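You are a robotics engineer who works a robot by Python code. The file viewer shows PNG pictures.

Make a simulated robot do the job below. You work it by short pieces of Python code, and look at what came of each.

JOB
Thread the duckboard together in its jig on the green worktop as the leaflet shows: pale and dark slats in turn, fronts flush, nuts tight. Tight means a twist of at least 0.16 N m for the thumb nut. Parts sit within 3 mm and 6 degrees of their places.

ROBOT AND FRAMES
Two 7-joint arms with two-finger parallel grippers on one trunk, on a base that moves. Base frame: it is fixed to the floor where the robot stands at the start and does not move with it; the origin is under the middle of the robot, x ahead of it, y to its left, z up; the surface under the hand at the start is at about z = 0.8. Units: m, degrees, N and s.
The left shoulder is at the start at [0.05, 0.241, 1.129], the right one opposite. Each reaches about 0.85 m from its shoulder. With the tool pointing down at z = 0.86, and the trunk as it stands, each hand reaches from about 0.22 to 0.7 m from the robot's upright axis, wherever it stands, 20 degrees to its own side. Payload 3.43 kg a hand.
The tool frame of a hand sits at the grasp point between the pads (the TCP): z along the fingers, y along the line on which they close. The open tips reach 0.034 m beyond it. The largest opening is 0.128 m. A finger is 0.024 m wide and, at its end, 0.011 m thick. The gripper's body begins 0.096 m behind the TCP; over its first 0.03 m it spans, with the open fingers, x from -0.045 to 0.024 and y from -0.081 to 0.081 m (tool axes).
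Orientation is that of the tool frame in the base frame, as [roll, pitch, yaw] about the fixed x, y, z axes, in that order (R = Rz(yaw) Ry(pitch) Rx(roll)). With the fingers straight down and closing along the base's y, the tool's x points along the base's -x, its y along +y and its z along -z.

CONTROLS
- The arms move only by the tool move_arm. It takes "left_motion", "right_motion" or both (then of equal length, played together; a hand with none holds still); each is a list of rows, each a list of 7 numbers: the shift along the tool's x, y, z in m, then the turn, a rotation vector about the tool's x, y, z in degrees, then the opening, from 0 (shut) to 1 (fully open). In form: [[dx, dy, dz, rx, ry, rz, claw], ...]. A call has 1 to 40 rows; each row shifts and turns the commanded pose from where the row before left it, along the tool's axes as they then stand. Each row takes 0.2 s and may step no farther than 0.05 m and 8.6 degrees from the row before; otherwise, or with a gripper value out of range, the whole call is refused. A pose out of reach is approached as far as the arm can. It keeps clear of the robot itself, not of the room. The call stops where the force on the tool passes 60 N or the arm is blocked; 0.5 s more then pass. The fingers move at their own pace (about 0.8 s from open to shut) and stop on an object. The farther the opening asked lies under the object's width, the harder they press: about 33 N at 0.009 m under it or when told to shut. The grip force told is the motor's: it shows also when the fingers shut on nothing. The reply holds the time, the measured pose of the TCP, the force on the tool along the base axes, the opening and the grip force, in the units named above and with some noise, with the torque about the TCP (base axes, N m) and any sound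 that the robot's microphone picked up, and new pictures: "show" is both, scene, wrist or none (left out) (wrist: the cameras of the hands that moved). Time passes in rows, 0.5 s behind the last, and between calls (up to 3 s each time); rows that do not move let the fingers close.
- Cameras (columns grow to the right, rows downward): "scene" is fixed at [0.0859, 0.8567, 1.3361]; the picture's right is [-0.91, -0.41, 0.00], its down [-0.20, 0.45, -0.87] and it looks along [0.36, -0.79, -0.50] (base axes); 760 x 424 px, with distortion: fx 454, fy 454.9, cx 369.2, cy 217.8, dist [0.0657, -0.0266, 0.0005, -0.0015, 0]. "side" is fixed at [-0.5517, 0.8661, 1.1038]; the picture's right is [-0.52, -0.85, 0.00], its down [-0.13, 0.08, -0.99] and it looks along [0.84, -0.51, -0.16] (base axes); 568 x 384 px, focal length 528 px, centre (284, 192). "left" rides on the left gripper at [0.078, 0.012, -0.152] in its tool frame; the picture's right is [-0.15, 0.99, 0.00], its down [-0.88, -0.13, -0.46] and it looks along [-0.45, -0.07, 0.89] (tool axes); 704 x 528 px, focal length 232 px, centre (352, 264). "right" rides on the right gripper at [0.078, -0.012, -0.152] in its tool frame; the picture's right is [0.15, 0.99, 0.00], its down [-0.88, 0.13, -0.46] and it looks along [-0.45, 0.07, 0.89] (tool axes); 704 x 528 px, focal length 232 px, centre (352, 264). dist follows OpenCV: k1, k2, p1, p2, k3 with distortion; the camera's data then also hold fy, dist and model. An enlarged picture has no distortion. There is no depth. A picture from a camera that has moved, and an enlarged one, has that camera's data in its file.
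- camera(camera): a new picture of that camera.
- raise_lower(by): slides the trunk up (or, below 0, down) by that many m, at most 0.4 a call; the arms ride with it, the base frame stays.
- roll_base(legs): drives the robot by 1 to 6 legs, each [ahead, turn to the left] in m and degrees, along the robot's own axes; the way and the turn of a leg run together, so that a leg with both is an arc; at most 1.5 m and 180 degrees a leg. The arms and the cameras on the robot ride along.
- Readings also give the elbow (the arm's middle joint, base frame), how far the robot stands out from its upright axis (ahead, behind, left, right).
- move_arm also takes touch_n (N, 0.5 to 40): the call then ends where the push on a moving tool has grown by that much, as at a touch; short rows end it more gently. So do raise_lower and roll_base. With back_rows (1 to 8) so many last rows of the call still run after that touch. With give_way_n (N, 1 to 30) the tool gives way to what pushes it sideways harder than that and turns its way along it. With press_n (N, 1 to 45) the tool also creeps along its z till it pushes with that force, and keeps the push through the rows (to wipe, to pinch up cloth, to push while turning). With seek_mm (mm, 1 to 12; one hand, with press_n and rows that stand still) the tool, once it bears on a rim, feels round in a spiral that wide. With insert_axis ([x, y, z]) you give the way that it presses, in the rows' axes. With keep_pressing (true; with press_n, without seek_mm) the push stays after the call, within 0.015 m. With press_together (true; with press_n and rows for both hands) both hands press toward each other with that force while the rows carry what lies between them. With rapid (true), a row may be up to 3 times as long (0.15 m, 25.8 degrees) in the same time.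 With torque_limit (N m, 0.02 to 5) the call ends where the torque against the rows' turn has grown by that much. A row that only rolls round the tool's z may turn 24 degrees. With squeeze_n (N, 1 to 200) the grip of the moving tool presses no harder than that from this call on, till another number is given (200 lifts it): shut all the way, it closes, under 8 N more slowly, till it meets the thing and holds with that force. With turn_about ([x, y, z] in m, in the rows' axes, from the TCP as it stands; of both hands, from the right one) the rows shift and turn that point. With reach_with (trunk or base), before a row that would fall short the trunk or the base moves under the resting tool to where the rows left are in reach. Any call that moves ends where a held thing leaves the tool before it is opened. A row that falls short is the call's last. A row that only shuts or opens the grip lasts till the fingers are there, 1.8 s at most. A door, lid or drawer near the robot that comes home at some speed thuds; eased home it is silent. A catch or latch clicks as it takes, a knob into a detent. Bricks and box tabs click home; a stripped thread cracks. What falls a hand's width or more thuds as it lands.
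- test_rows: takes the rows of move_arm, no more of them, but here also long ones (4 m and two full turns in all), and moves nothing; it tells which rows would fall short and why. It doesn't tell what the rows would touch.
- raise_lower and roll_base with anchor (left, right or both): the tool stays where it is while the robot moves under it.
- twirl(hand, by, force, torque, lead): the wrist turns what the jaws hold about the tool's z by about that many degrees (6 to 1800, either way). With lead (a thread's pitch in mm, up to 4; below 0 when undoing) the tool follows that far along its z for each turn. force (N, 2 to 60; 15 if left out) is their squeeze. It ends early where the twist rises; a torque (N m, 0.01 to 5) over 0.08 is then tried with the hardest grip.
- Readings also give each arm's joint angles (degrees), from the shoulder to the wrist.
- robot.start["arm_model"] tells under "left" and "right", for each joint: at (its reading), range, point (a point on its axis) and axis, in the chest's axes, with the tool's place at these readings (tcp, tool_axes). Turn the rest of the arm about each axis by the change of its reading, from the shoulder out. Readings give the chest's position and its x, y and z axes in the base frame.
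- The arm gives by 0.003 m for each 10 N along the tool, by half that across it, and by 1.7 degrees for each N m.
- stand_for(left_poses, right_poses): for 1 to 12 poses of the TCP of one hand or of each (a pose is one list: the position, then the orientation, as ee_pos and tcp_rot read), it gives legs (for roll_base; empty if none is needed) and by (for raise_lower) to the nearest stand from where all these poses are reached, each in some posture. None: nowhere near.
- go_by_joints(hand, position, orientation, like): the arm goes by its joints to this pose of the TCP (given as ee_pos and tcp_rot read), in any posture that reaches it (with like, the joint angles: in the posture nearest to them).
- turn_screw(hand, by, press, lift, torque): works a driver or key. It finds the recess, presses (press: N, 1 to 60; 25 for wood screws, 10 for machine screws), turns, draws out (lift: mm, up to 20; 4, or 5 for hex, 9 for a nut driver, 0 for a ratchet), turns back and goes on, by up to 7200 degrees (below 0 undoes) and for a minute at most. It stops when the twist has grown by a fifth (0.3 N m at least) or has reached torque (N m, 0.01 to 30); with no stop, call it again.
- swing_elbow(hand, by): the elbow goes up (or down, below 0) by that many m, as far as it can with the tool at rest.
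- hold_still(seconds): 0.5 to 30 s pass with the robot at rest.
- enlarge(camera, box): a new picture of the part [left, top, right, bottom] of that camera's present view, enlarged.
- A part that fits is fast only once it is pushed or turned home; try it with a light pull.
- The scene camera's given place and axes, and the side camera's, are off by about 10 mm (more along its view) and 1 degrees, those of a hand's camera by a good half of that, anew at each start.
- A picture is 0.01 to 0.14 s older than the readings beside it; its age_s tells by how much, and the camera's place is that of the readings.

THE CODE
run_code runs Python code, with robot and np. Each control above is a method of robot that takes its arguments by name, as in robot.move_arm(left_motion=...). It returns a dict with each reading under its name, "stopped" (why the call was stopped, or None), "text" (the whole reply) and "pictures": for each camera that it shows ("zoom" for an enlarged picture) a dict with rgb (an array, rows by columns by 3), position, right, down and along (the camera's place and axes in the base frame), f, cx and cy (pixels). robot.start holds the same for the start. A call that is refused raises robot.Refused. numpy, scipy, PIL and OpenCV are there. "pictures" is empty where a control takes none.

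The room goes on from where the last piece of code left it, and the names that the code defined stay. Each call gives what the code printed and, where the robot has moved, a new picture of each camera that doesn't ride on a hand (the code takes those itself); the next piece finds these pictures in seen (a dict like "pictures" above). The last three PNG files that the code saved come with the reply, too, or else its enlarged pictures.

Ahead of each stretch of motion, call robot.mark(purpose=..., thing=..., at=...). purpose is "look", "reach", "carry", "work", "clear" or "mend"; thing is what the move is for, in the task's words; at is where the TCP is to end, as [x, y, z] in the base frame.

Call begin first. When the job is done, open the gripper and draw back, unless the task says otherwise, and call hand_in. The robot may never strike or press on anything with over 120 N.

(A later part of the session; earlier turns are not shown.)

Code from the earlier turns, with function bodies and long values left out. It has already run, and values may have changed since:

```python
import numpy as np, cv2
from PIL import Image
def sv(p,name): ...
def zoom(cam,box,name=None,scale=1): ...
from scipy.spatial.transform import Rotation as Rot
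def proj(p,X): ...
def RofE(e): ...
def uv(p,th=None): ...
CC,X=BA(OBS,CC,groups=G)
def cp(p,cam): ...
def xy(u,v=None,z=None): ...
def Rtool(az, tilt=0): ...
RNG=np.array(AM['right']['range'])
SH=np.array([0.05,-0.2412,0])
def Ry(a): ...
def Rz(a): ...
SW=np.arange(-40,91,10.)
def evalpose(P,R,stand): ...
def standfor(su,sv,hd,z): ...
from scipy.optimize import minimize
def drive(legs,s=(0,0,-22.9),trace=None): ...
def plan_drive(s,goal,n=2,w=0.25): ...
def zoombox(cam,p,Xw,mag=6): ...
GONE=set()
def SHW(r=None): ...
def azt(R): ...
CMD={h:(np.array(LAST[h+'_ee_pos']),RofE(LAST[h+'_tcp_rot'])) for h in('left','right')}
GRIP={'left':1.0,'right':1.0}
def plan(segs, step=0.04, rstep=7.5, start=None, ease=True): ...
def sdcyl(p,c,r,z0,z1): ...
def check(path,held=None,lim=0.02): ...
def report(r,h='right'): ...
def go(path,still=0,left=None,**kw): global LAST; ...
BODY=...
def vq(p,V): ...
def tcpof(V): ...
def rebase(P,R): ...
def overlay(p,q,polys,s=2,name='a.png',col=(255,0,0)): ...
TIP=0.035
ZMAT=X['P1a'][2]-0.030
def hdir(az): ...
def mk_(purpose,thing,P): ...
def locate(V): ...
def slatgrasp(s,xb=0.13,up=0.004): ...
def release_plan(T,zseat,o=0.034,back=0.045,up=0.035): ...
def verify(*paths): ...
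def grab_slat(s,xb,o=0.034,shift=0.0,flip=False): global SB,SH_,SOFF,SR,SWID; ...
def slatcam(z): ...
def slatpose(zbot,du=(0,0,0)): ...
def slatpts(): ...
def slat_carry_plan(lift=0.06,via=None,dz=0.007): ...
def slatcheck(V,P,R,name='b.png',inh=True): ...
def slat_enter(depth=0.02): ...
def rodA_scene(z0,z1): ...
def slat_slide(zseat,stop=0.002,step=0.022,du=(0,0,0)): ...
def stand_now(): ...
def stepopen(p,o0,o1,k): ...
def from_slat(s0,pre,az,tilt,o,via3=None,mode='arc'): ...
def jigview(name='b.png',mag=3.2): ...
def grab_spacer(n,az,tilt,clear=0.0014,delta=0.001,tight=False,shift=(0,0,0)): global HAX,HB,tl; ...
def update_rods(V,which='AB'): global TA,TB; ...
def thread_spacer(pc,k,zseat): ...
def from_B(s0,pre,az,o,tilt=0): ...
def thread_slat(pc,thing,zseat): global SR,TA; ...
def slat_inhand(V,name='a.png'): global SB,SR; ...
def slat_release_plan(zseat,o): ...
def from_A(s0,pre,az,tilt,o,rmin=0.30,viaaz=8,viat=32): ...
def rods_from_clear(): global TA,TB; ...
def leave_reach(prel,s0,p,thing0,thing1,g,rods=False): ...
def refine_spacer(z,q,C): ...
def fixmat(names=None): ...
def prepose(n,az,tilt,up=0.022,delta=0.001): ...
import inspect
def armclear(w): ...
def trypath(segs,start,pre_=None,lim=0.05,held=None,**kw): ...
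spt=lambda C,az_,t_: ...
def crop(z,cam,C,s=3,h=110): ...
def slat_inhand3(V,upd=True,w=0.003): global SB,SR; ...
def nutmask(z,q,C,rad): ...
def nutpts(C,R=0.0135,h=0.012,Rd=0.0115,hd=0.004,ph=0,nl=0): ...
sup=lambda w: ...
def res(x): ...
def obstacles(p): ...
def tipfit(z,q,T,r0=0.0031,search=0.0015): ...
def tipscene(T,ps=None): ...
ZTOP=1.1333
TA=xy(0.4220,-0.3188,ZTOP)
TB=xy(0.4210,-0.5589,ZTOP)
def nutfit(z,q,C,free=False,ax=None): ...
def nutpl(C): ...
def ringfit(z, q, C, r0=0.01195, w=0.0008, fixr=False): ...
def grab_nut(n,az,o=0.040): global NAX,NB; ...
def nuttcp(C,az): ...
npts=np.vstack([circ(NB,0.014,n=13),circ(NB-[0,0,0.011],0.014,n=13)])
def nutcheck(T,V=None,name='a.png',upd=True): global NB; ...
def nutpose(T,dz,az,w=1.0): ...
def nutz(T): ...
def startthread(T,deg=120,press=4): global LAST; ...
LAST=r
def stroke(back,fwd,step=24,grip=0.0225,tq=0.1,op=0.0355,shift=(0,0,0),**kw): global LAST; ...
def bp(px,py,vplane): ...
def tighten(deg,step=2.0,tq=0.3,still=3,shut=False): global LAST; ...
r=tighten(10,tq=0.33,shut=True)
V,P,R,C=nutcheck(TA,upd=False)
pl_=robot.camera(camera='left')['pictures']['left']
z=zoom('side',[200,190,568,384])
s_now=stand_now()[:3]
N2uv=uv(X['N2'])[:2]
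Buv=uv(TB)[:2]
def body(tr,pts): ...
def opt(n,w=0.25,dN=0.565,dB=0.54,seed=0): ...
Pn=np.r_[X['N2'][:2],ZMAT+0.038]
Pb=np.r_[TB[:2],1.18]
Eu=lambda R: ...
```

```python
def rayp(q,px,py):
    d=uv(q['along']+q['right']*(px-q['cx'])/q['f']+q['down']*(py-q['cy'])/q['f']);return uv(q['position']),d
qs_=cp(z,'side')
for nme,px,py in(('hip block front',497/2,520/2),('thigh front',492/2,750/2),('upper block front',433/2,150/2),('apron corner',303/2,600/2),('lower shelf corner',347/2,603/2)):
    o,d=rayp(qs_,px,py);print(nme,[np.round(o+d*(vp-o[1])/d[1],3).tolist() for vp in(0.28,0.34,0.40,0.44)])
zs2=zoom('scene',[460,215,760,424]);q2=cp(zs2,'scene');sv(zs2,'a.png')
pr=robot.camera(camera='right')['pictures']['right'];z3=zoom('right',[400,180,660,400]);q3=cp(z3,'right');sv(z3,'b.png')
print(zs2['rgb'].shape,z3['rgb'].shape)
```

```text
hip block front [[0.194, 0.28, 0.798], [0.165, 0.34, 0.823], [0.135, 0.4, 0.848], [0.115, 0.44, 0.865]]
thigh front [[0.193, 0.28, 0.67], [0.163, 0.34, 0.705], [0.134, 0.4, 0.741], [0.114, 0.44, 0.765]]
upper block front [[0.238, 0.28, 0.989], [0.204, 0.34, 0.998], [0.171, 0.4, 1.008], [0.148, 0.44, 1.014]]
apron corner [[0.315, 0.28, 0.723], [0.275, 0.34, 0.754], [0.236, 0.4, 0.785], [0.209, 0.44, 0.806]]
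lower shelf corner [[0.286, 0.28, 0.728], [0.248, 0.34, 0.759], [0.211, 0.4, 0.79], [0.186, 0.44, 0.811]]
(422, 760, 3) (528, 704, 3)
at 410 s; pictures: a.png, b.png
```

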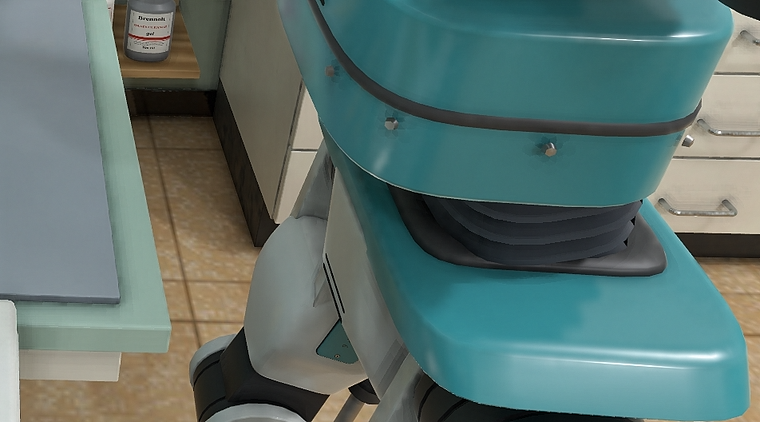

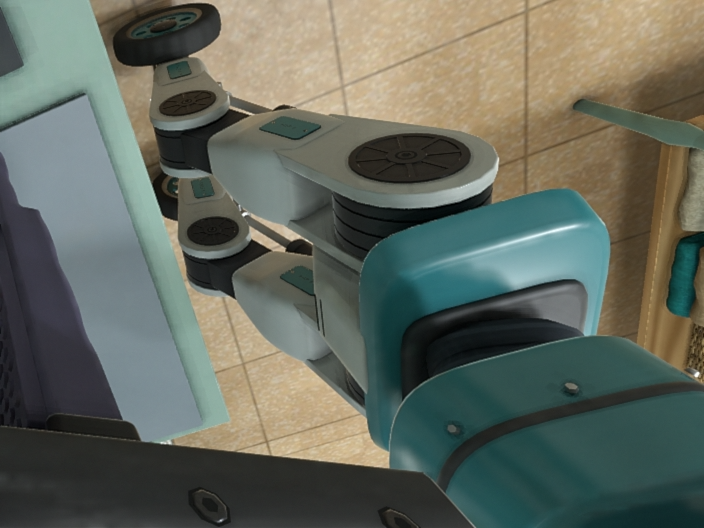

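```python
ql=cp(pl_,'left')
for nme,px,py,zs_ in(('unit foot',220,225,[0.0]),('washer foot',405,248,[0.0]),('handle',350,232,[0.4,0.5,0.6]),('wheel hub',487,117,[0.08]),('knee',385,110,[0.3,0.4,0.5])):
    o,d=rayp(ql,px/1.6,py/1.6);print(nme,[np.round(o+d*(zz_-o[2])/d[2],3).tolist() for zz_ in zs_])
o,d=rayp(qs_,347/2,603/2);print([np.round(o+d*(uu-o[0])/d[0],3).tolist() for uu in(0.4,0.45,0.5,0.55,0.6)])
for o in opt(3,dN=0.56,dB=0.535,seed=1): print(o)
for legs in([[-0.15,-9],[0.095,-30],[0.135,47]],[[-0.14,-14],[0.10,-28],[0.12,50]]):
    tr=[];e=drive(legs,s_now,tr);S=e[:2]+(Rz(np.radians(e[2]))@SH)[:2];print(legs,e,S,np.linalg.norm(S-N2uv),np.linalg.norm(S-Buv))
    for nme,pt in(('hipL',(0.09,0.19)),('hipR',(0.09,-0.19)),('kneeL',(0.19,0.19)),('kneeR',(0.19,-0.19)),('wheelL',(0.08,0.31)),('handL',(0.146,0.52)),('elbowR',(0.05,-0.55))):
        U,W_=body(tr,[pt]);i=U.argmax();print('  ',nme,'max u',round(U[i,0],3),'at v',round(W_[i,0],3))
```

```text
unit foot [[0.582, -0.131, 0.0]]
washer foot [[0.413, 0.326, 0.0]]
handle [[0.352, 0.368, 0.4], [0.33, 0.414, 0.5], [0.307, 0.46, 0.6]]
wheel hub [[0.057, 0.442, 0.08]]
knee [[0.156, 0.334, 0.3], [0.16, 0.379, 0.4], [0.164, 0.424, 0.5]]
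[[0.4, 0.096, 0.634], [0.45, 0.016, 0.592], [0.5, -0.065, 0.551], [0.55, -0.145, 0.509], [0.6, -0.225, 0.468]]
(np.float64(0.548), [[0.018, 19.363], [-0.113, 58.244], [-0.175, -12.507]], [-0.052, -0.006, 60.9])
(np.float64(0.566), [[-0.154, -9.376], [0.094, -29.151], [0.138, 47.505]], [0.133, 0.166, 4.779])
(np.float64(0.695), [[-0.037, 52.411], [-0.168, -36.142], [0.228, -10.288]], [0.126, 0.16, 1.781])
[[-0.15, -9], [0.095, -30], [0.135, 47]] [0.1345 0.1631 3.8   ] [ 0.2004 -0.0742] 0.5425324749600191 0.5325281499112663
   hipL max u 0.217 at v 0.329
   hipR max u 0.237 at v -0.02
   kneeL max u 0.315 at v 0.326
   kneeR max u 0.337 at v -0.014
   wheelL max u 0.281 at v 0.379
   handL max u 0.473 at v 0.486
   elbowR max u 0.221 at v -0.382
[[-0.14, -14], [0.1, -28], [0.12, 50]] [0.1314 0.1614 3.8   ] [ 0.1973 -0.0759] 0.5458101893530711 0.5322560416865534
   hipL max u 0.226 at v 0.297
   hipR max u 0.234 at v -0.022
   kneeL max u 0.319 at v 0.296
   kneeR max u 0.334 at v -0.016
   wheelL max u 0.302 at v 0.36
   handL max u 0.499 at v 0.458
   elbowR max u 0.218 at v -0.384
at 410 s; pictures: none, as the robot has not moved
```

```python
def cons_(x,dN=0.56,dB=0.537):
    tr=[];e=drive([(x[2*i],x[2*i+1]*57.3) for i in range(3)],s_now,tr);S=e[:2]+(Rz(np.radians(e[2]))@SH)[:2]
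    U,_=body(tr[1::2],[(0.11,0.19),(0.11,-0.19)]);K,_=body(tr[1::2],[(0.19,0.18),(0.08,0.26)])
    return np.r_[dN-np.linalg.norm(S-N2uv),dB-np.linalg.norm(S-Buv),0.25-U.max(1),0.275-K.max(1)]
rr_=minimize(lambda x:sum(np.sqrt(x[2*i]**2+(0.25*x[2*i+1])**2+1e-6) for i in range(3)),[-0.15,-0.15,0.09,-0.5,0.13,0.85],constraints={'type':'ineq','fun':cons_},method='SLSQP')
legs=[[round(float(rr_.x[2*i]),3),round(float(rr_.x[2*i+1]*57.3),1)] for i in range(3)];tr=[];e=drive(legs,s_now,tr);S2=e[:2]+(Rz(np.radians(e[2]))@SH)[:2]
print(rr_.fun,legs,e,S2,np.linalg.norm(S2-N2uv),np.linalg.norm(S2-Buv),'min heading',min(t[2] for t in tr))
for pt in((0.47,-0.05),(0.5,-0.10),(0.5,-0.15),(0.146,0.52),(0.25,-0.42)):
    U,W_=body([s_now]+tr,[pt]);print(pt,[ (round(a,2),round(b,2)) for a,b in zip(U[::10,0],W_[::10,0])],'min v',round(W_.min(),3))
st2=(e[0],e[1],e[2],1.2157)
for nme,P_,az_ in(('N2',Pn,90),('N2',Pn,-90),('B',Pb,50),('B',Pb,70)):
    q,o=evalpose(P_,Rtool(az_,0),st2);print(nme,az_);print(np.round(np.column_stack([SW,q,o])[4:9],2))
```

```text
0.6698037860401551 [[-0.197, 0.1], [0.089, -39.4], [0.165, 51.9]] [0.1116 0.1601 8.4   ] [ 0.1963 -0.0713] 0.546114214910317 0.5369162831498219 min heading -43.49999999999999
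(0.47, -0.05) [(np.float64(0.54), np.float64(0.14)), (np.float64(0.44), np.float64(0.15)), (np.float64(0.34), np.float64(0.16)), (np.float64(0.33), np.float64(-0.0)), (np.float64(0.27), np.float64(-0.15)), (np.float64(0.46), np.float64(-0.02)), (np.float64(0.58), np.float64(0.18))] min v -0.152
(0.5, -0.1) [(np.float64(0.57), np.float64(0.09)), (np.float64(0.47), np.float64(0.1)), (np.float64(0.37), np.float64(0.11)), (np.float64(0.34), np.float64(-0.06)), (np.float64(0.25), np.float64(-0.21)), (np.float64(0.48), np.float64(-0.08)), (np.float64(0.62), np.float64(0.13))] min v -0.209
(0.5, -0.15) [(np.float64(0.56), np.float64(0.04)), (np.float64(0.47), np.float64(0.05)), (np.float64(0.37), np.float64(0.06)), (np.float64(0.32), np.float64(-0.11)), (np.float64(0.22), np.float64(-0.24)), (np.float64(0.46), np.float64(-0.13)), (np.float64(0.63), np.float64(0.08))] min v -0.245
(0.146, 0.52) [(np.float64(0.26), np.float64(0.74)), (np.float64(0.16), np.float64(0.74)), (np.float64(0.06), np.float64(0.75)), (np.float64(0.27), np.float64(0.65)), (np.float64(0.42), np.float64(0.48)), (np.float64(0.33), np.float64(0.62)), (np.float64(0.18), np.float64(0.7))] min v 0.485
(0.25, -0.42) [(np.float64(0.29), np.float64(-0.21)), (np.float64(0.2), np.float64(-0.2)), (np.float64(0.1), np.float64(-0.19)), (np.float64(-0.02), np.float64(-0.25)), (np.float64(-0.15), np.float64(-0.27)), (np.float64(0.14), np.float64(-0.31)), (np.float64(0.42), np.float64(-0.22))] min v -0.312
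N2 90
[[   0.     76.09   26.94  -89.84   53.64  -96.44   77.72  -54.22   37.28    0.18    0.28]
 [  10.     81.03   26.52 -101.03   53.64  -87.59   73.15  -54.06   41.85    0.19    0.28]
 [  20.     85.76   25.26 -112.06   53.64  -78.51   68.6   -54.64   34.94    0.2     0.28]
 [  30.     90.08   23.21 -122.8    53.64  -69.06   64.21  -56.04   24.2     0.21    0.28]
 [  40.     93.84   20.48 -133.16   53.64  -59.11   60.09  -58.3    13.84    0.23    0.28]]
N2 -90
[[   0.     76.09   26.94  -89.84   53.64  -96.44   77.72  125.78   37.28    0.18    0.28]
 [  10.     81.03   26.52 -101.03   53.64  -87.59   73.15  125.94   41.85    0.19    0.28]
 [  20.     85.76   25.26 -112.06   53.64  -78.51   68.6   125.36   34.94    0.2     0.28]
 [  30.     90.08   23.21 -122.8    53.64  -69.06   64.21  123.96   24.2     0.21    0.28]
 [  40.     93.84   20.48 -133.16   53.64  -59.11   60.09  121.7    13.84    0.23    0.28]]
B 50
[[  0.    24.34 110.56 -17.25  48.26 -81.19 108.54 -89.28   6.46   0.27   0.36]
 [ 10.    20.72 114.34 -23.06  48.26 -72.37 104.5  -90.27  10.5    0.27   0.35]
 [ 20.    16.74 117.95 -28.65  48.26 -63.62 100.65 -91.86  14.35   0.28   0.35]
 [ 30.    12.51 121.39 -34.13  48.26 -54.85  97.09 -94.01  17.91   0.28   0.34]
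 [ 40.     8.08 124.61 -39.57  48.26 -46.    93.89 -96.67  21.11   0.28   0.33]]
B 70
[[   0.     24.34  110.56  -17.25   48.26  -81.19  108.54 -109.28    6.46    0.27    0.36]
 [  10.     20.72  114.34  -23.06   48.26  -72.37  104.5  -110.27   10.5     0.27    0.35]
 [  20.     16.74  117.95  -28.65   48.26  -63.62  100.65 -111.86   14.35    0.28    0.35]
 [  30.     12.51  121.39  -34.13   48.26  -54.85   97.09 -114.01   17.91    0.28    0.34]
 [  40.      8.08  124.61  -39.57   48.26  -46.     93.89 -116.67   21.11    0.28    0.33]]
at 410 s; pictures: none, as the robot has not moved
```

```python
ps=robot.camera(camera='scene')['pictures']['scene'];pside=robot.camera(camera='side')['pictures']['side']
za=zoom('scene',[80,130,240,250]);qa=cp(za,'scene');zb=zoom('side',[110,130,270,210]);qb=cp(zb,'side')
def grid(z,q,name):
    pl=[np.array([xy(uu,-0.2,0.948),xy(uu,0.18,0.948)]) for uu in(0.818,0.85,0.88,0.91)]+[np.array([xy(0.818,vv,0.948),xy(0.94,vv,0.948)]) for vv in(-0.1,-0.05,0,0.05,0.1,0.15)]
    im=overlay(z,q,pl,2,None);zz_=dict(z);zz_['rgb']=im
    for s_ in(0.985,):
        for pl2 in [np.array([xy(0.845,-0.012,s_),xy(0.845,0.042,s_),xy(0.80,0.042,s_),xy(0.80,-0.012,s_),xy(0.845,-0.012,s_)])]:
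            cv2.polylines(im,[np.round((proj(q,pl2)*2-0.5)*16).astype(np.int32)],False,(0,0,255),1,cv2.LINE_AA,4)
    Image.fromarray(im).save(name)
grid(za,qa,'a.png');grid(zb,qb,'b.png')
cam=BODY[BODY[:,0]>0.05];print(cam.min(0),cam.max(0))
zc=zoom('side',[60,0,220,130]);sv(zc,'c.png')
```

```text
[ 0.052 -0.03  -0.195] [ 0.107  0.006 -0.148]
at 410 s; pictures: a.png, b.png, c.png
```

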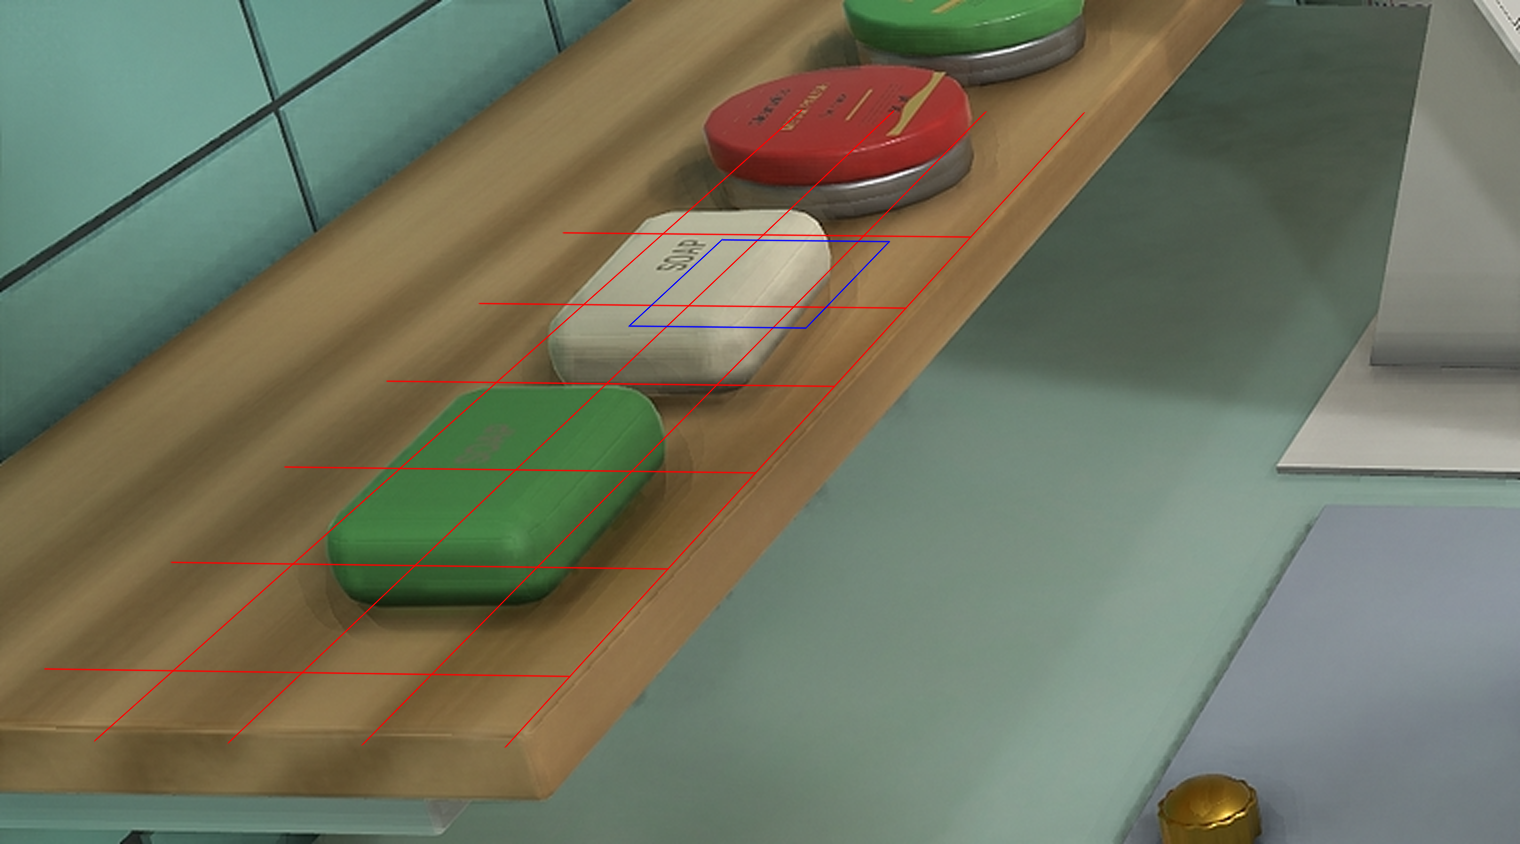

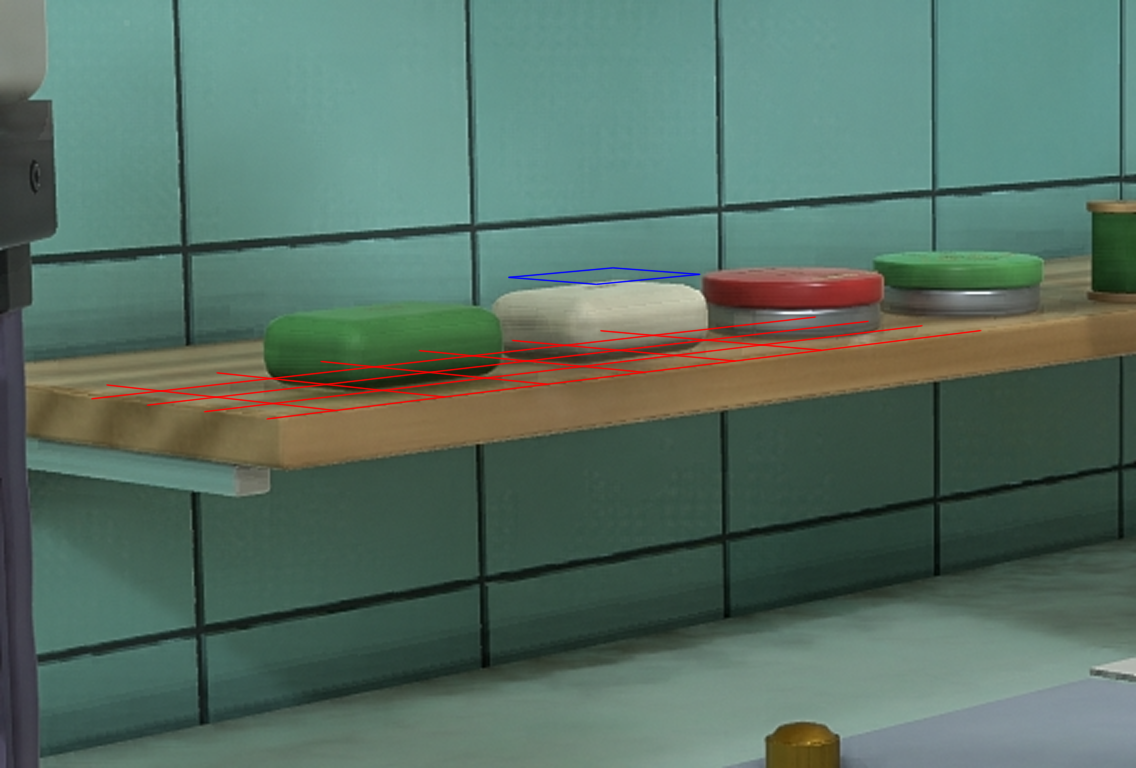

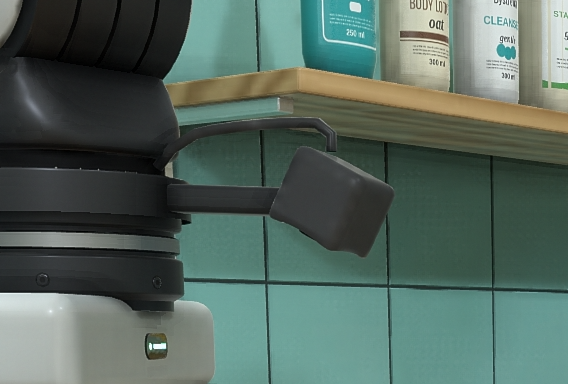

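```python
rr_=minimize(lambda x:sum(np.sqrt(x[2*i]**2+(0.25*x[2*i+1])**2+1e-6) for i in range(3)),rr_.x,constraints={'type':'ineq','fun':lambda x:cons_(x,0.56,0.532)},method='SLSQP')
legs=[[round(float(rr_.x[2*i]),3),round(float(rr_.x[2*i+1]*57.3),1)] for i in range(3)];tr=[];e=drive(legs,s_now,tr);S2=e[:2]+(Rz(np.radians(e[2]))@SH)[:2]
print(legs,e,S2,np.linalg.norm(S2-N2uv),np.linalg.norm(S2-Buv))
P,R=CMD['right'];az0,t0=azt(R);o=0.040
U,W_=body([s_now],[(0.5,-0.11)]);park=xy(U[0,0],W_[0,0],1.06);azP=-15
p=plan([(P+[0,0,0.02]-hdir(az0)*0.02,az0,0,None,'lin',0,0.6),(xy(0.478,-0.235,1.19),-100,0,None,'lin'),(park,azP,0,None,'lin')],start=(P,az0,t0,o),step=0.042,rstep=8.2)
prel=np.r_[P,az0,t0,o][None]
_obst2=obstacles
def obstacles(p):
    o=_obst2(p);o['nutA']=sdcyl(p,TA,0.014,1.122,1.140);return o
check(p,lim=0.04);verify(prel,p)
for w in p: print(np.round(uv(w[:3]),3),np.round(w[3:6],3))
U,W_=body([s_now]+tr,[(0.5,-0.11)]);sw=np.array([np.r_[xy(a,b,1.06),azP+t[2]-s_now[2],0,o] for a,b,t in zip(U[:,0],W_[:,0],[s_now]+tr)]);check(sw,lim=0.15);print(uv(sw[-1,:3]),sw[-1,3])
```

```text
[[-0.203, -0.5], [0.094, -40.6], [0.169, 53.6]] [0.1118 0.1542 8.3   ] [ 0.1961 -0.0772] 0.5471842924949497 0.531604381926437
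rows 16 near: {'rA': (15.5, 0), 'stack': (13.2, 0), 'Wtop': (11.7, 0), 'nutA': (5.4, 0)}
every row is in reach | reach 0.442 0.477
[ 0.426 -0.312  1.169] [-124.822   -0.187    0.04 ]
[ 0.438 -0.294  1.181] [-121.64    -0.015    0.04 ]
[ 0.452 -0.273  1.185] [-114.077   -0.       0.04 ]
[ 0.467 -0.251  1.188] [-106.087   -0.       0.04 ]
[ 0.479 -0.227  1.186] [-98.097  -0.      0.04 ]
[ 0.488 -0.198  1.175] [-90.107  -0.      0.04 ]
[ 0.497 -0.168  1.163] [-82.117  -0.      0.04 ]
[ 0.505 -0.138  1.15 ] [-74.127  -0.      0.04 ]
[ 0.513 -0.108  1.138] [-66.136  -0.      0.04 ]
[ 0.522 -0.079  1.126] [-58.146  -0.      0.04 ]
[ 0.53  -0.049  1.114] [-50.156  -0.      0.04 ]
[ 0.538 -0.019  1.102] [-42.166  -0.      0.04 ]
[0.547 0.011 1.089] [-34.176  -0.      0.04 ]
[0.555 0.041 1.077] [-26.186  -0.      0.04 ]
[0.564 0.071 1.065] [-18.196  -0.      0.04 ]
[0.567 0.083 1.06 ] [-15.    -0.     0.04]
rows 61 near: {'stack': (54.7, 48), 'Wtop': (53.4, 48), 'nutA': (77.8, 44), 'rA': (88.7, 44)}
[0.6224 0.1176 1.06  ] -2.50000000000003
at 410 s; pictures: scene, side
```

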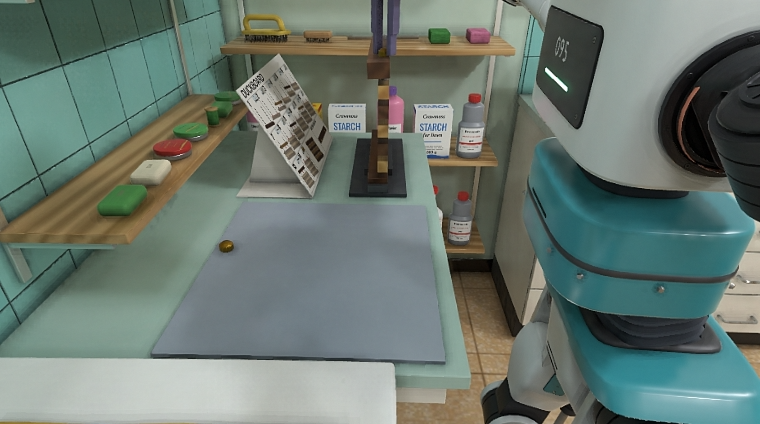

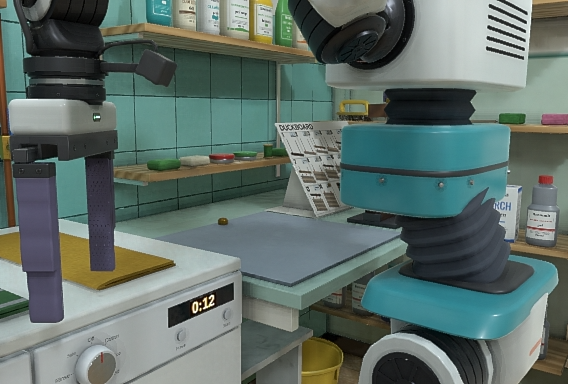

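```python
mk_('clear','thumb nut',park);r=go(np.vstack([prel,p]));assert r['stopped'] is None
GONE.add('N1')
ps=robot.camera(camera='scene')['pictures']['scene'];pside=robot.camera(camera='side')['pictures']['side']
o1,d1=rayp(cp(ps,'scene'),394,364);o2,d2=rayp(cp(pside,'side'),240,261)
t=np.linalg.lstsq(np.column_stack([d1,-d2]),o2-o1,rcond=None)[0];print('washer corner',o1+d1*t[0],o2+d2*t[1],'left hand',uv(r['left_ee_pos']))
zs=zoombox('scene',ps,TA-[0,0,0.02]);sv(zs,'a.png');sv(robot.camera(camera='right')['pictures']['right'],'b.png')
```

```text
t 414.1 stop None | tcp [0.5709 0.0802 1.0608] err mm [ 4.  -2.6  0.8] rot [-0.05 -0.19 -0.5 ] F [-0.3  0.3 -0.2] M [-0.02 -0.04 -0.01] open 0.0401 0.1
   q [111.2, 24.3, -106.5, 84.4, -70.2, 84.9, 67.9] elbow [ 0.3732 -0.1462  1.3164] chest z 1.2166
   TEXT ["right joints allow a turn about the tool's z of: [120.0, -240.0]"]
washer corner [0.404  0.3299 0.8444] [0.4047 0.3308 0.8436] left hand [0.2599 0.7343 0.9684]
at 414 s; pictures: scene, side, a.png, b.png
```

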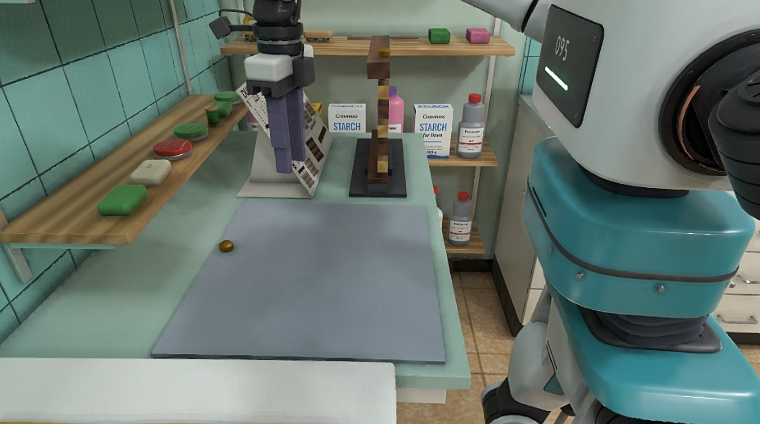

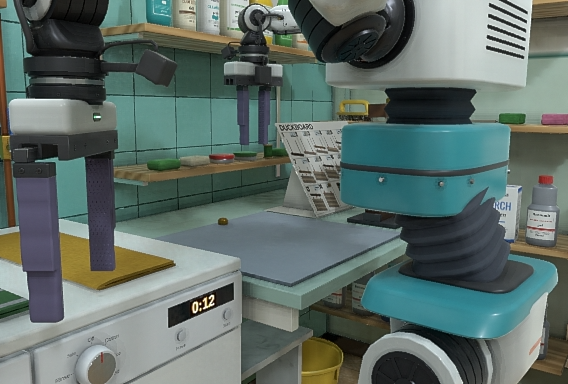

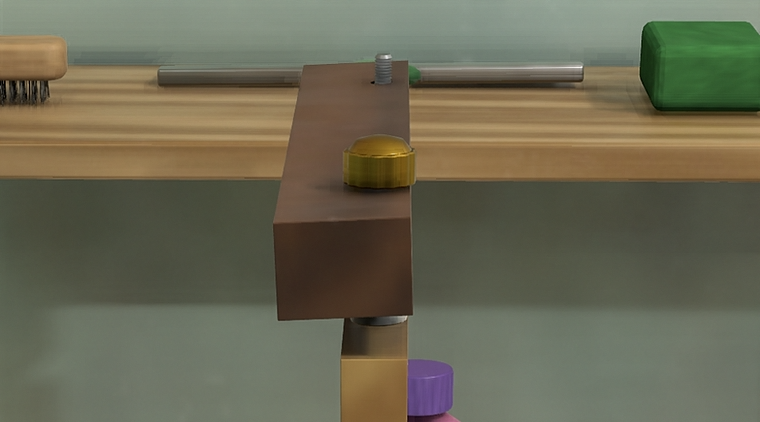

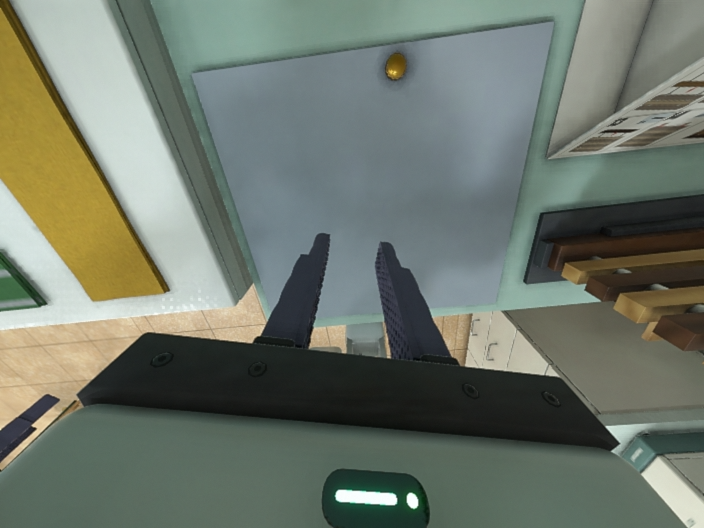

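```python
o1,d1=rayp(cp(ps,'scene'),38,1);o2,d2=rayp(cp(pside,'side'),141,31)
t=np.linalg.lstsq(np.column_stack([d1,-d2]),o2-o1,rcond=None)[0];print('bracket',o1+d1*t[0],o2+d2*t[1])
o2,d2=rayp(cp(pside,'side'),144,22);print([np.round(o2+d2*(uu-o2[0])/d2[0],3).tolist() for uu in(0.75,0.8,0.85)])
o2,d2=rayp(cp(pside,'side'),335,52);print([np.round(o2+d2*(uu-o2[0])/d2[0],3).tolist() for uu in(0.75,0.8,0.85)])
for nme,px,py,zs_ in(('rack foot',578,105,[0.0]),('basket',645,300,[0.0,0.2,0.35])):
    o,d=rayp(q3,px,py);print(nme,[np.round(o+d*(zz_-o[2])/d[2],3).tolist() for zz_ in zs_])
print(LAST['stands out']);sv(pr,'a.png')
```

```text
bracket [0.8453 0.1674 1.2787] [0.8422 0.1647 1.2841]
[[0.75, 0.233, 1.288], [0.8, 0.191, 1.297], [0.85, 0.148, 1.307]]
[[0.75, -0.583, 1.297], [0.8, -0.669, 1.307], [0.85, -0.756, 1.318]]
rack foot [[-0.842, 0.677, 0.0]]
basket [[-1.04, 1.425, 0.0], [-0.821, 1.147, 0.2], [-0.658, 0.938, 0.35]]
[0.604, 0.28, 0.588, 0.421]
at 414 s; pictures: a.png
```

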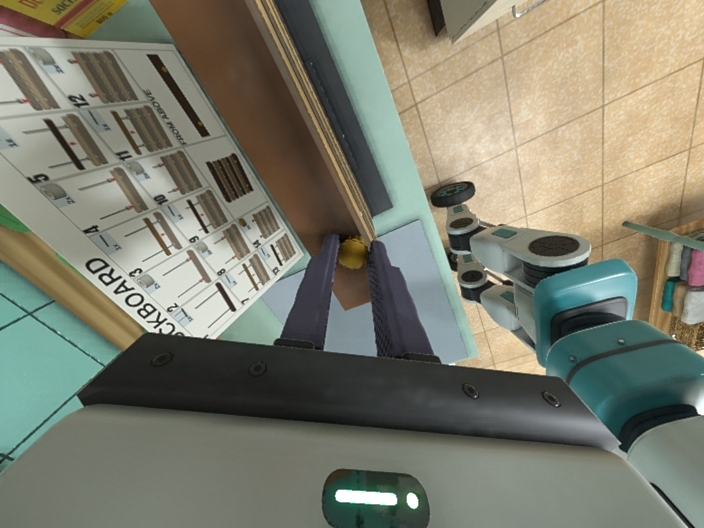

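```python
azN=12;g=np.r_[X['N2'][:2],ZMAT+0.003+TIP];pre=g+[0,0,0.025]
mk_('reach','thumb nut',g)
r=robot.roll_base(legs=legs);LAST=r
CMD['right']=(np.array(r['right_ee_pos']),RofE(r['right_tcp_rot']));report(r);print(azt(CMD['right'][1]),stand_now(),uv(SHW()))
S=uv(SHW())[:2];print(np.linalg.norm(S-N2uv),np.linalg.norm(S-Buv))
P,R=CMD['right'];az0,t0=azt(R)
p,ok=trypath([(pre+xy(-0.015,0.01,0.055),azN-2,0,None,'lin'),(pre+[0,0,0.02],azN,0,None,'lin'),(pre,azN,0,None,'lin',0,0.6)],None)
for w in p: print(np.round(uv(w[:3]),3),np.round(w[3:6],3))
hov=np.r_[TB[:2],ZTOP+0.008+0.038]
pc_=plan([(g+[0,0,0.05],azN,0,None,'lin'),(xy(0.62,-0.08,1.07),28,0,None,'lin'),(xy(0.53,-0.27,1.20),48,0,None,'lin'),(hov+[0,0,0.016],75,0,None,'lin'),(hov,75,0,None,'lin',0,0.4)],start=(g,azN,0,0))
GONE.add('N2');check(pc_,lim=0.05);GONE.discard('N2')
turn=np.array([np.r_[hov-[0,0,0.013],a_,0,0] for a_ in(75,0,-80,-160)])
print(verify(p[1::2],np.r_[g,azN,0,0][None],pc_,turn))
```

```text
t 420.0 stop None | tcp [0.6267 0.1137 1.0596] err mm [0. 0. 0.] rot [0. 0. 0.] F [-0.3 -0.5 -0.5] M [ 0.01 -0.02  0.02] open 0.0401 0.0
   q [111.1, 24.3, -106.4, 84.1, -70.1, 85.1, 67.7] elbow [ 0.4819 -0.1493  1.3153] chest z 1.2157
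(np.float64(-3.3998254669861865), np.float64(-0.10000030461695582)) (np.float64(0.11196737737749046), np.float64(0.1535313205935735), 8.0, np.float64(1.2157)) [ 0.1955 -0.0782  1.2157]
0.5478815416247304 0.5309628413859498
rows 8 near: {'N2': (11.8, 7), 'shelf': (23.1, 7), 'mat': (28.0, 7)}
every row is in reach | reach 0.482 0.559
[0.636 0.104 1.046] [-2.064 -0.09   0.04 ]
[0.655 0.084 1.019] [ 0.609 -0.07   0.04 ]
[0.674 0.063 0.993] [ 3.281 -0.05   0.04 ]
[0.693 0.043 0.966] [ 5.953 -0.03   0.04 ]
[0.712 0.023 0.939] [ 8.607 -0.011  0.04 ]
[0.729 0.009 0.909] [10.886 -0.001  0.04 ]
[0.737 0.003 0.88 ] [11.931 -0.     0.04 ]
[0.737 0.003 0.87 ] [12.   -0.    0.04]
rows 23 near: {'shelf': (18.1, 0), 'mat': (22.9, 0), 'Wtop': (21.8, 22), 'stack': (23.3, 22), 'rB': (13.0, 22)}
right hand would fall short: row 20, 21, 22, 23, 24, 25, 26, 27, 28, 29, 30, 31, 32 (row 20: joint 1, 6 at its end (1 is at the shoulder); short by 0.038 m and 3.0 degrees; another posture of the arm reaches the last pose; with reach_with the robot looks for a place from which the rows are in reach) | reach 0.421 0.569
False
at 420 s; pictures: scene, side
```

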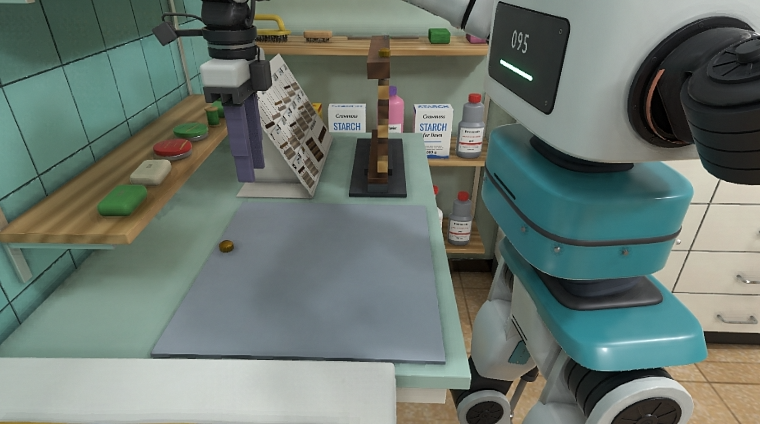

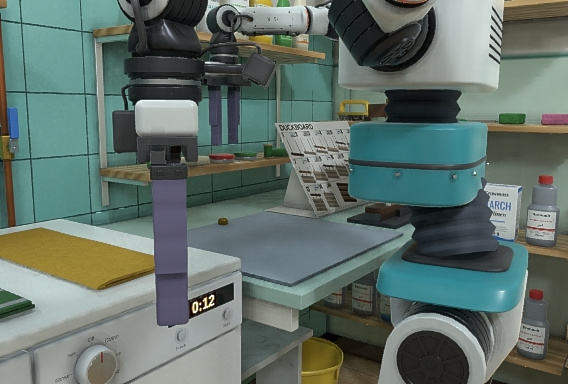

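```python
print(RNG.T)
s2=stand_now()
def Tdrive(legs_):
    e=drive(legs_,s2[:3]);dth=np.radians(e[2]-s2[2]);A=Rz(dth);return A,xy(e[0],e[1],0)-A@xy(s2[0],s2[1],0),e
liftP=xy(0.635,-0.045,1.17);azL=40
pl1=plan([(g+[0,0,0.06],azN,0,None,'lin'),(liftP,azL,0,None,'lin')],start=(g,azN,0,0),step=0.042)
GONE.add('N2');check(pl1,lim=0.05)
for lg in([[0.025,-14]],[[0.03,-17]],[[0.03,-20]],[[0.035,-19]]):
    A,t,e=Tdrive(lg);P1=A@liftP+t;d=e[2]-s2[2];S=e[:2]+(Rz(np.radians(e[2]))@SH)[:2]
    pc2=plan([(xy(0.52,-0.36,1.195),60,0,None,'lin'),(hov+[0,0,0.016],85,0,None,'lin'),(hov,85,0,None,'lin',0,0.4)],start=(P1,azL+d,0,0))
    turn=np.array([np.r_[hov-[0,0,0.013],a_,0,0] for a_ in(85,0,-85,-170)])
    pe=np.vstack([pc2,turn]);pe[:,:3]=(pe[:,:3]-t)@A;pe[:,3]-=d
    print(lg,e,'hand after',uv(P1),'B dist',np.linalg.norm(S-Buv));check(pc2,lim=0.05);verify(p[-1:],np.r_[g,azN,0,0][None],pl1,pe)
    q,o=evalpose(hov,Rtool(85,0),(e[0],e[1],e[2],s2[3]));print(np.round(np.column_stack([SW,q,o])[2:8],1))
GONE.discard('N2')
```

```text
[[ -66.  -23. -147.    2. -164. -115. -172.]
 [ 170.  147.  147.  144.  164.  115.  172.]]
rows 10 near: {'shelf': (17.7, 0), 'mat': (22.5, 0)}
[[0.025, -14]] [ 0.1369  0.154  -6.    ] hand after [ 0.5964 -0.1652  1.17  ] B dist 0.5349625449651899
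rows 13 near: {'Wtop': (21.8, 12), 'stack': (23.3, 12), 'rB': (13.0, 12)}
every row is in reach | reach 0.475 0.573
[[ -20.   132.8   74.  -105.3   49.4  -99.2  116.9 -119.4   -1.9    0.3    0.4]
 [ -10.   -34.5  107.8   53.4   49.4  -89.9  112.7 -119.     2.3    0.3    0.4]
 [   0.   -25.8  110.7   36.    49.4  -81.   108.5 -119.4    6.5    0.3    0.4]
 [  10.   -20.6  114.3   22.1   49.4  -72.2  104.3 -120.4   10.7    0.3    0.3]
 [  20.   -17.9  118.3   10.6   49.4  -63.5  100.4 -122.1   14.6    0.3    0.3]
 [  30.   -17.1  122.3    0.8   49.4  -54.8   96.8 -124.3   18.2    0.3    0.3]]
[[0.03, -17]] [ 0.1419  0.1533 -9.    ] hand after [ 0.584  -0.1895  1.17  ] B dist 0.5374176446233809
rows 13 near: {'Wtop': (21.8, 12), 'stack': (23.3, 12), 'rB': (13.0, 12)}
every row is in reach | reach 0.479 0.575
[[ -20.   124.7   70.5  -96.9   48.1  -99.5  116.7 -119.3   -1.7    0.3    0.4]
 [ -10.   135.9   69.3 -116.6   48.1  -90.2  112.6 -118.9    2.4    0.3    0.4]
 [   0.   -35.3  113.    46.1   48.1  -81.3  108.5 -119.2    6.5    0.3    0.3]
 [  10.   -29.3  116.1   31.4   48.1  -72.4  104.4 -120.2   10.6    0.3    0.3]
 [  20.   -25.6  119.8   19.    48.1  -63.7  100.6 -121.8   14.4    0.3    0.3]
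 [  30.   -23.8  123.7    8.3   48.1  -54.9   97.  -124.    18.     0.3    0.3]]
[[0.03, -20]] [  0.1418   0.1525 -12.    ] hand after [ 0.5654 -0.213   1.17  ] B dist 0.5430781000951884
rows 13 near: {'Wtop': (21.8, 12), 'stack': (23.3, 12), 'rB': (13.0, 12)}
every row is in reach | reach 0.48 0.58
[[ -20.   118.5   65.5  -90.4   45.2 -100.3  116.3 -119.8   -1.3    0.3    0.3]
 [ -10.   127.4   64.9 -107.8   45.2  -91.   112.4 -119.4    2.6    0.3    0.3]
 [   0.   135.2   63.2 -124.    45.2  -81.8  108.5 -119.6    6.5    0.3    0.3]
 [  10.   -38.8  119.3   41.4   45.2  -72.9  104.7 -120.5   10.3    0.3    0.3]
 [  20.   -34.6  122.4   28.5   45.2  -64.   101.1 -122.    13.9    0.3    0.3]
 [  30.   -32.   125.8   17.1   45.2  -55.1   97.7 -124.    17.3    0.3    0.3]]
[[0.035, -19]] [  0.1468   0.1526 -11.    ] hand after [ 0.5767 -0.2054  1.17  ] B dist 0.5384616025733556
rows 13 near: {'Wtop': (21.8, 12), 'stack': (23.3, 12), 'rB': (13.0, 12)}
every row is in reach | reach 0.48 0.576
[[ -20.   121.1   68.2  -93.1   47.6  -99.7  116.6 -119.2   -1.6    0.3    0.4]
 [ -10.   131.4   67.4 -111.8   47.6  -90.4  112.6 -118.8    2.4    0.3    0.3]
 [   0.   -40.1  114.6   51.2   47.6  -81.4  108.5 -119.1    6.5    0.3    0.3]
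 [  10.   -33.8  117.5   36.4   47.6  -72.5  104.5 -120.1   10.5    0.3    0.3]
 [  20.   -29.8  120.9   23.7   47.6  -63.7  100.7 -121.7   14.3    0.3    0.3]
 [  30.   -27.5  124.7   12.6   47.6  -54.9   97.2 -123.8   17.8    0.3    0.3]]
at 420 s; pictures: scene, side
```

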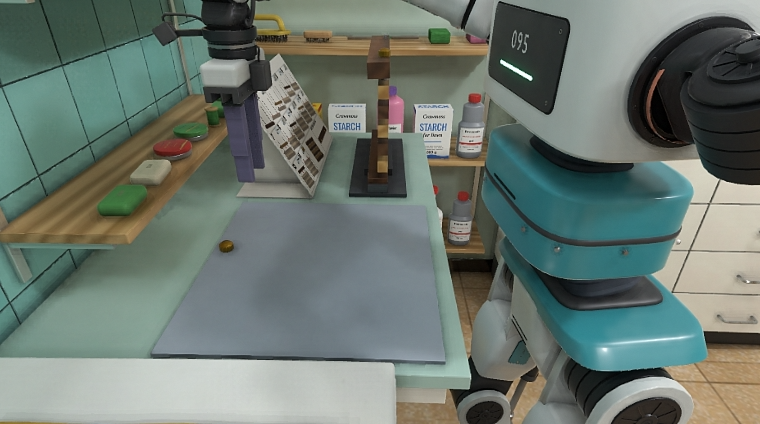

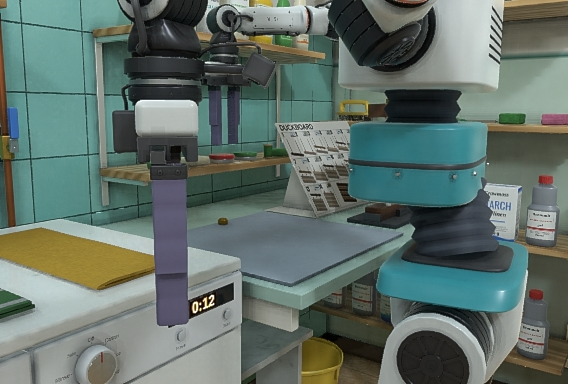

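```python
V=dict(cam='right',p0=robot.camera(camera='right')['pictures']['right'],obs=[])
C0=np.r_[X['N2'][:2],ZMAT];z=zoombox('right',V['p0'],C0+[0,0,0.008]);C,e_,c=nutfit(z,vq(z,V),C0);print('from afar',np.round(uv(C-C0)*1000,2),e_)
assert np.linalg.norm(C-C0)<0.005
mk_('reach','thumb nut',g);r=go(p);assert r['stopped'] is None
V=dict(cam='right',p0=robot.camera(camera='right')['pictures']['right'],obs=[]);sv(V['p0'],'b.png')
z=zoombox('right',V['p0'],C0+[0,0,0.008]);q=vq(z,V);C,e_,c=nutfit(z,q,C0);Cr,RR,okr=ringfit(z,q,C+[0,0,0.011]);print('nut seen at',np.round(uv(C-C0)*1000,2),e_,np.round(uv(Cr-C0)*1000,2),RR,okr)
overlay(z,q,nutpl(Cr-[0,0,0.011]),1,'a.png');P,R=tcpof(V);print(uv(P))
zb=zoom('side',[140,90,300,240]);sv(zb,'c.png')
```

```text
from afar [-1.48 -0.78  0.  ] 0.970157982038777
t 422.1 stop None | tcp [0.7393 0.0038 0.8696] err mm [ 1.9  0.9 -0.5] rot [0.06 0.22 0.2 ] F [ 0.5 -0.2  0.2] M [0.   0.   0.01] open 0.0401 0.2
   q [88.3, 25.3, -109.9, 54.9, -78.8, 72.5, 24.0] elbow [ 0.4986 -0.1523  1.1931] chest z 1.2092
   TEXT ["right joints allow a turn about the tool's z of: [150.0, -190.0]"]
nut seen at [-1.56 -0.65  0.  ] 0.3770589230203181 [-1.61 -0.63 11.  ] 0.011901707148816556 1.0
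[0.7395 0.0024 0.8696]
at 422 s; pictures: scene, side, b.png, a.png, c.png
```

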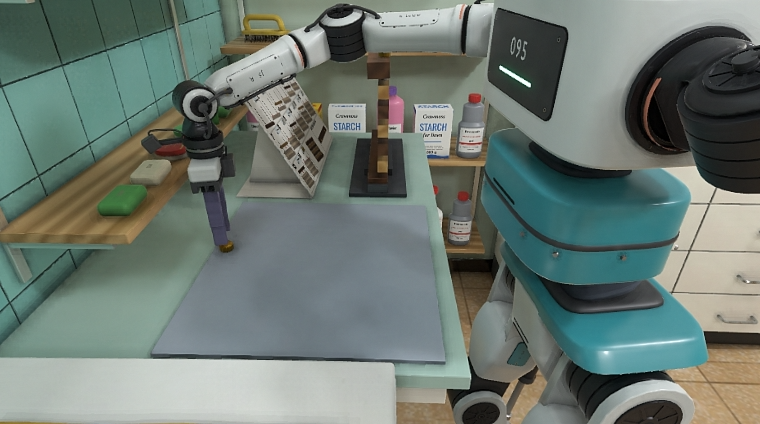

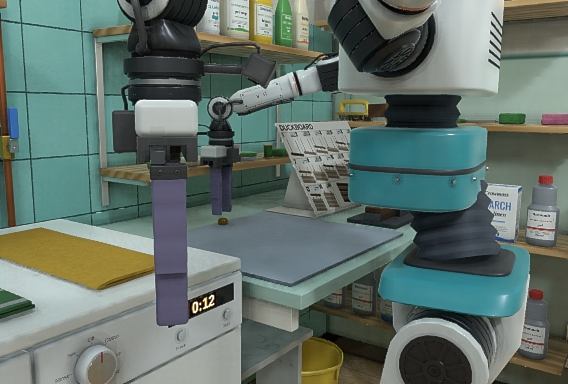

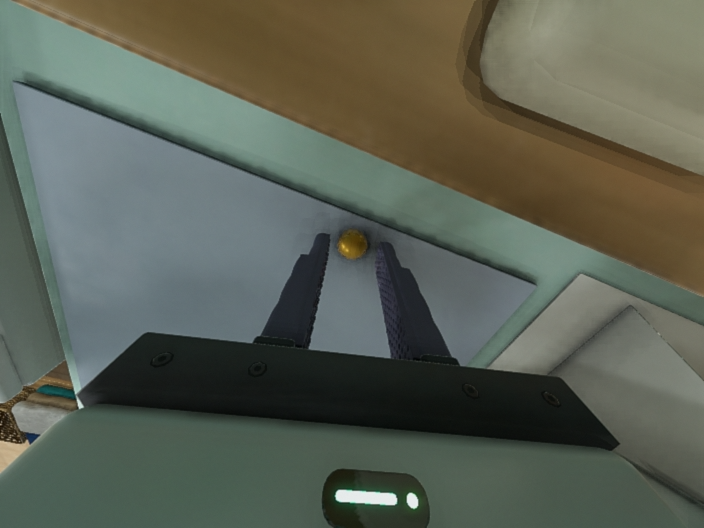

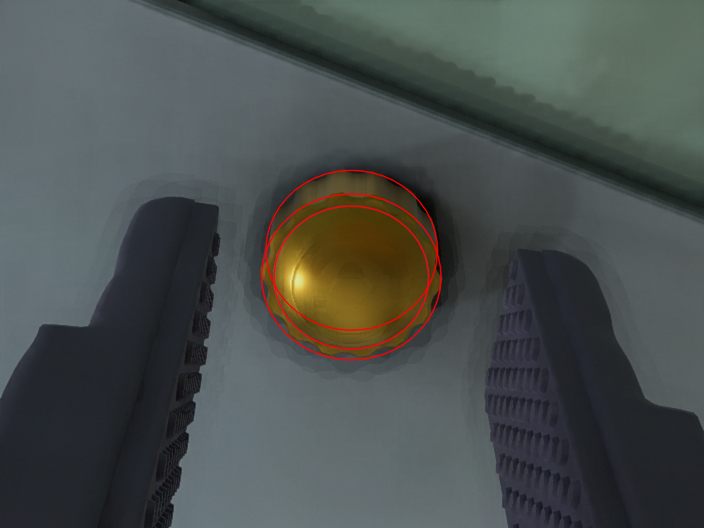

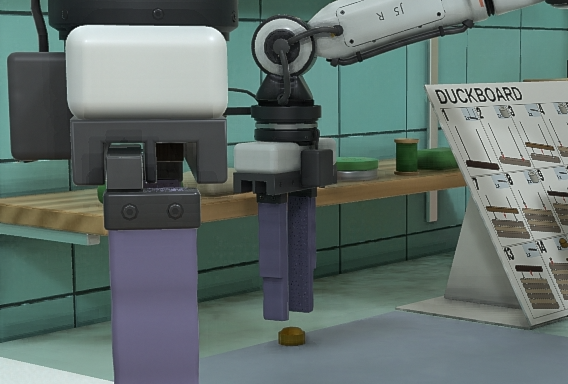

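```python
X['N2'][:2]=Cr[:2];rebase(P,R)
r=grab_nut('N2',azN);print(NB)
P,R=CMD['right']
pl1=plan([(P+[0,0,0.06],azN,0,None,'lin'),(liftP,azL,0,None,'lin')],step=0.042)
check(pl1,npts,lim=0.05);verify(pl1)
for w in pl1:
    q,o=evalpose(w[:3],Rtool(w[3],0),stand_now());print(np.round(uv(w[:3]),3),round(w[3],1),'arm to rods',np.round(o[4:7,1],3))
```

```text
rebase [ 2.09 -0.52 -0.52] [0.19 0.17 0.36]
t 423.8 stop None | tcp [0.7352 0.0022 0.845 ] err mm [-0.6 -0.1 -0.1] rot [-0.33 -0.38 -0.4 ] F [-0.1  1.3 -0.3] M [-0.01  0.01 -0.02] open 0.0259 32.8
   q [86.1, 25.1, -110.7, 55.2, -80.3, 69.7, 25.5] elbow [ 0.4976 -0.1509  1.1832] chest z 1.2092
   TEXT ["right joints allow a turn about the tool's z of: [150.0, -190.0]"]
silh [-0.01 -0.3  38.61] 0.14613817461009374 ring [-0.21 -0.23 38.61] 11.984 1.0
[-0.0002 -0.0002  0.0386]
rows 10 near: {'shelf': (17.7, 0), 'mat': (19.3, 0)}
every row is in reach | reach 0.483 0.558
[0.736 0.002 0.865] 12.0 arm to rods [0.173 0.18  0.191]
[0.733 0.001 0.903] 12.7 arm to rods [0.168 0.177 0.191]
[ 0.723 -0.004  0.94 ] 15.7 arm to rods [0.157 0.171 0.188]
[ 0.709 -0.01   0.976] 19.5 arm to rods [0.15  0.167 0.188]
[ 0.695 -0.017  1.012] 23.3 arm to rods [0.148 0.169 0.192]
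[ 0.682 -0.023  1.048] 27.1 arm to rods [0.151 0.175 0.2  ]
[ 0.668 -0.03   1.084] 30.9 arm to rods [0.159 0.184 0.211]
[ 0.654 -0.036  1.12 ] 34.7 arm to rods [0.17  0.195 0.222]
[ 0.64  -0.042  1.156] 38.5 arm to rods [0.183 0.208 0.234]
[ 0.635 -0.045  1.17 ] 40.0 arm to rods [0.188 0.214 0.239]
at 424 s; pictures: scene, side, a.png, b.png
```

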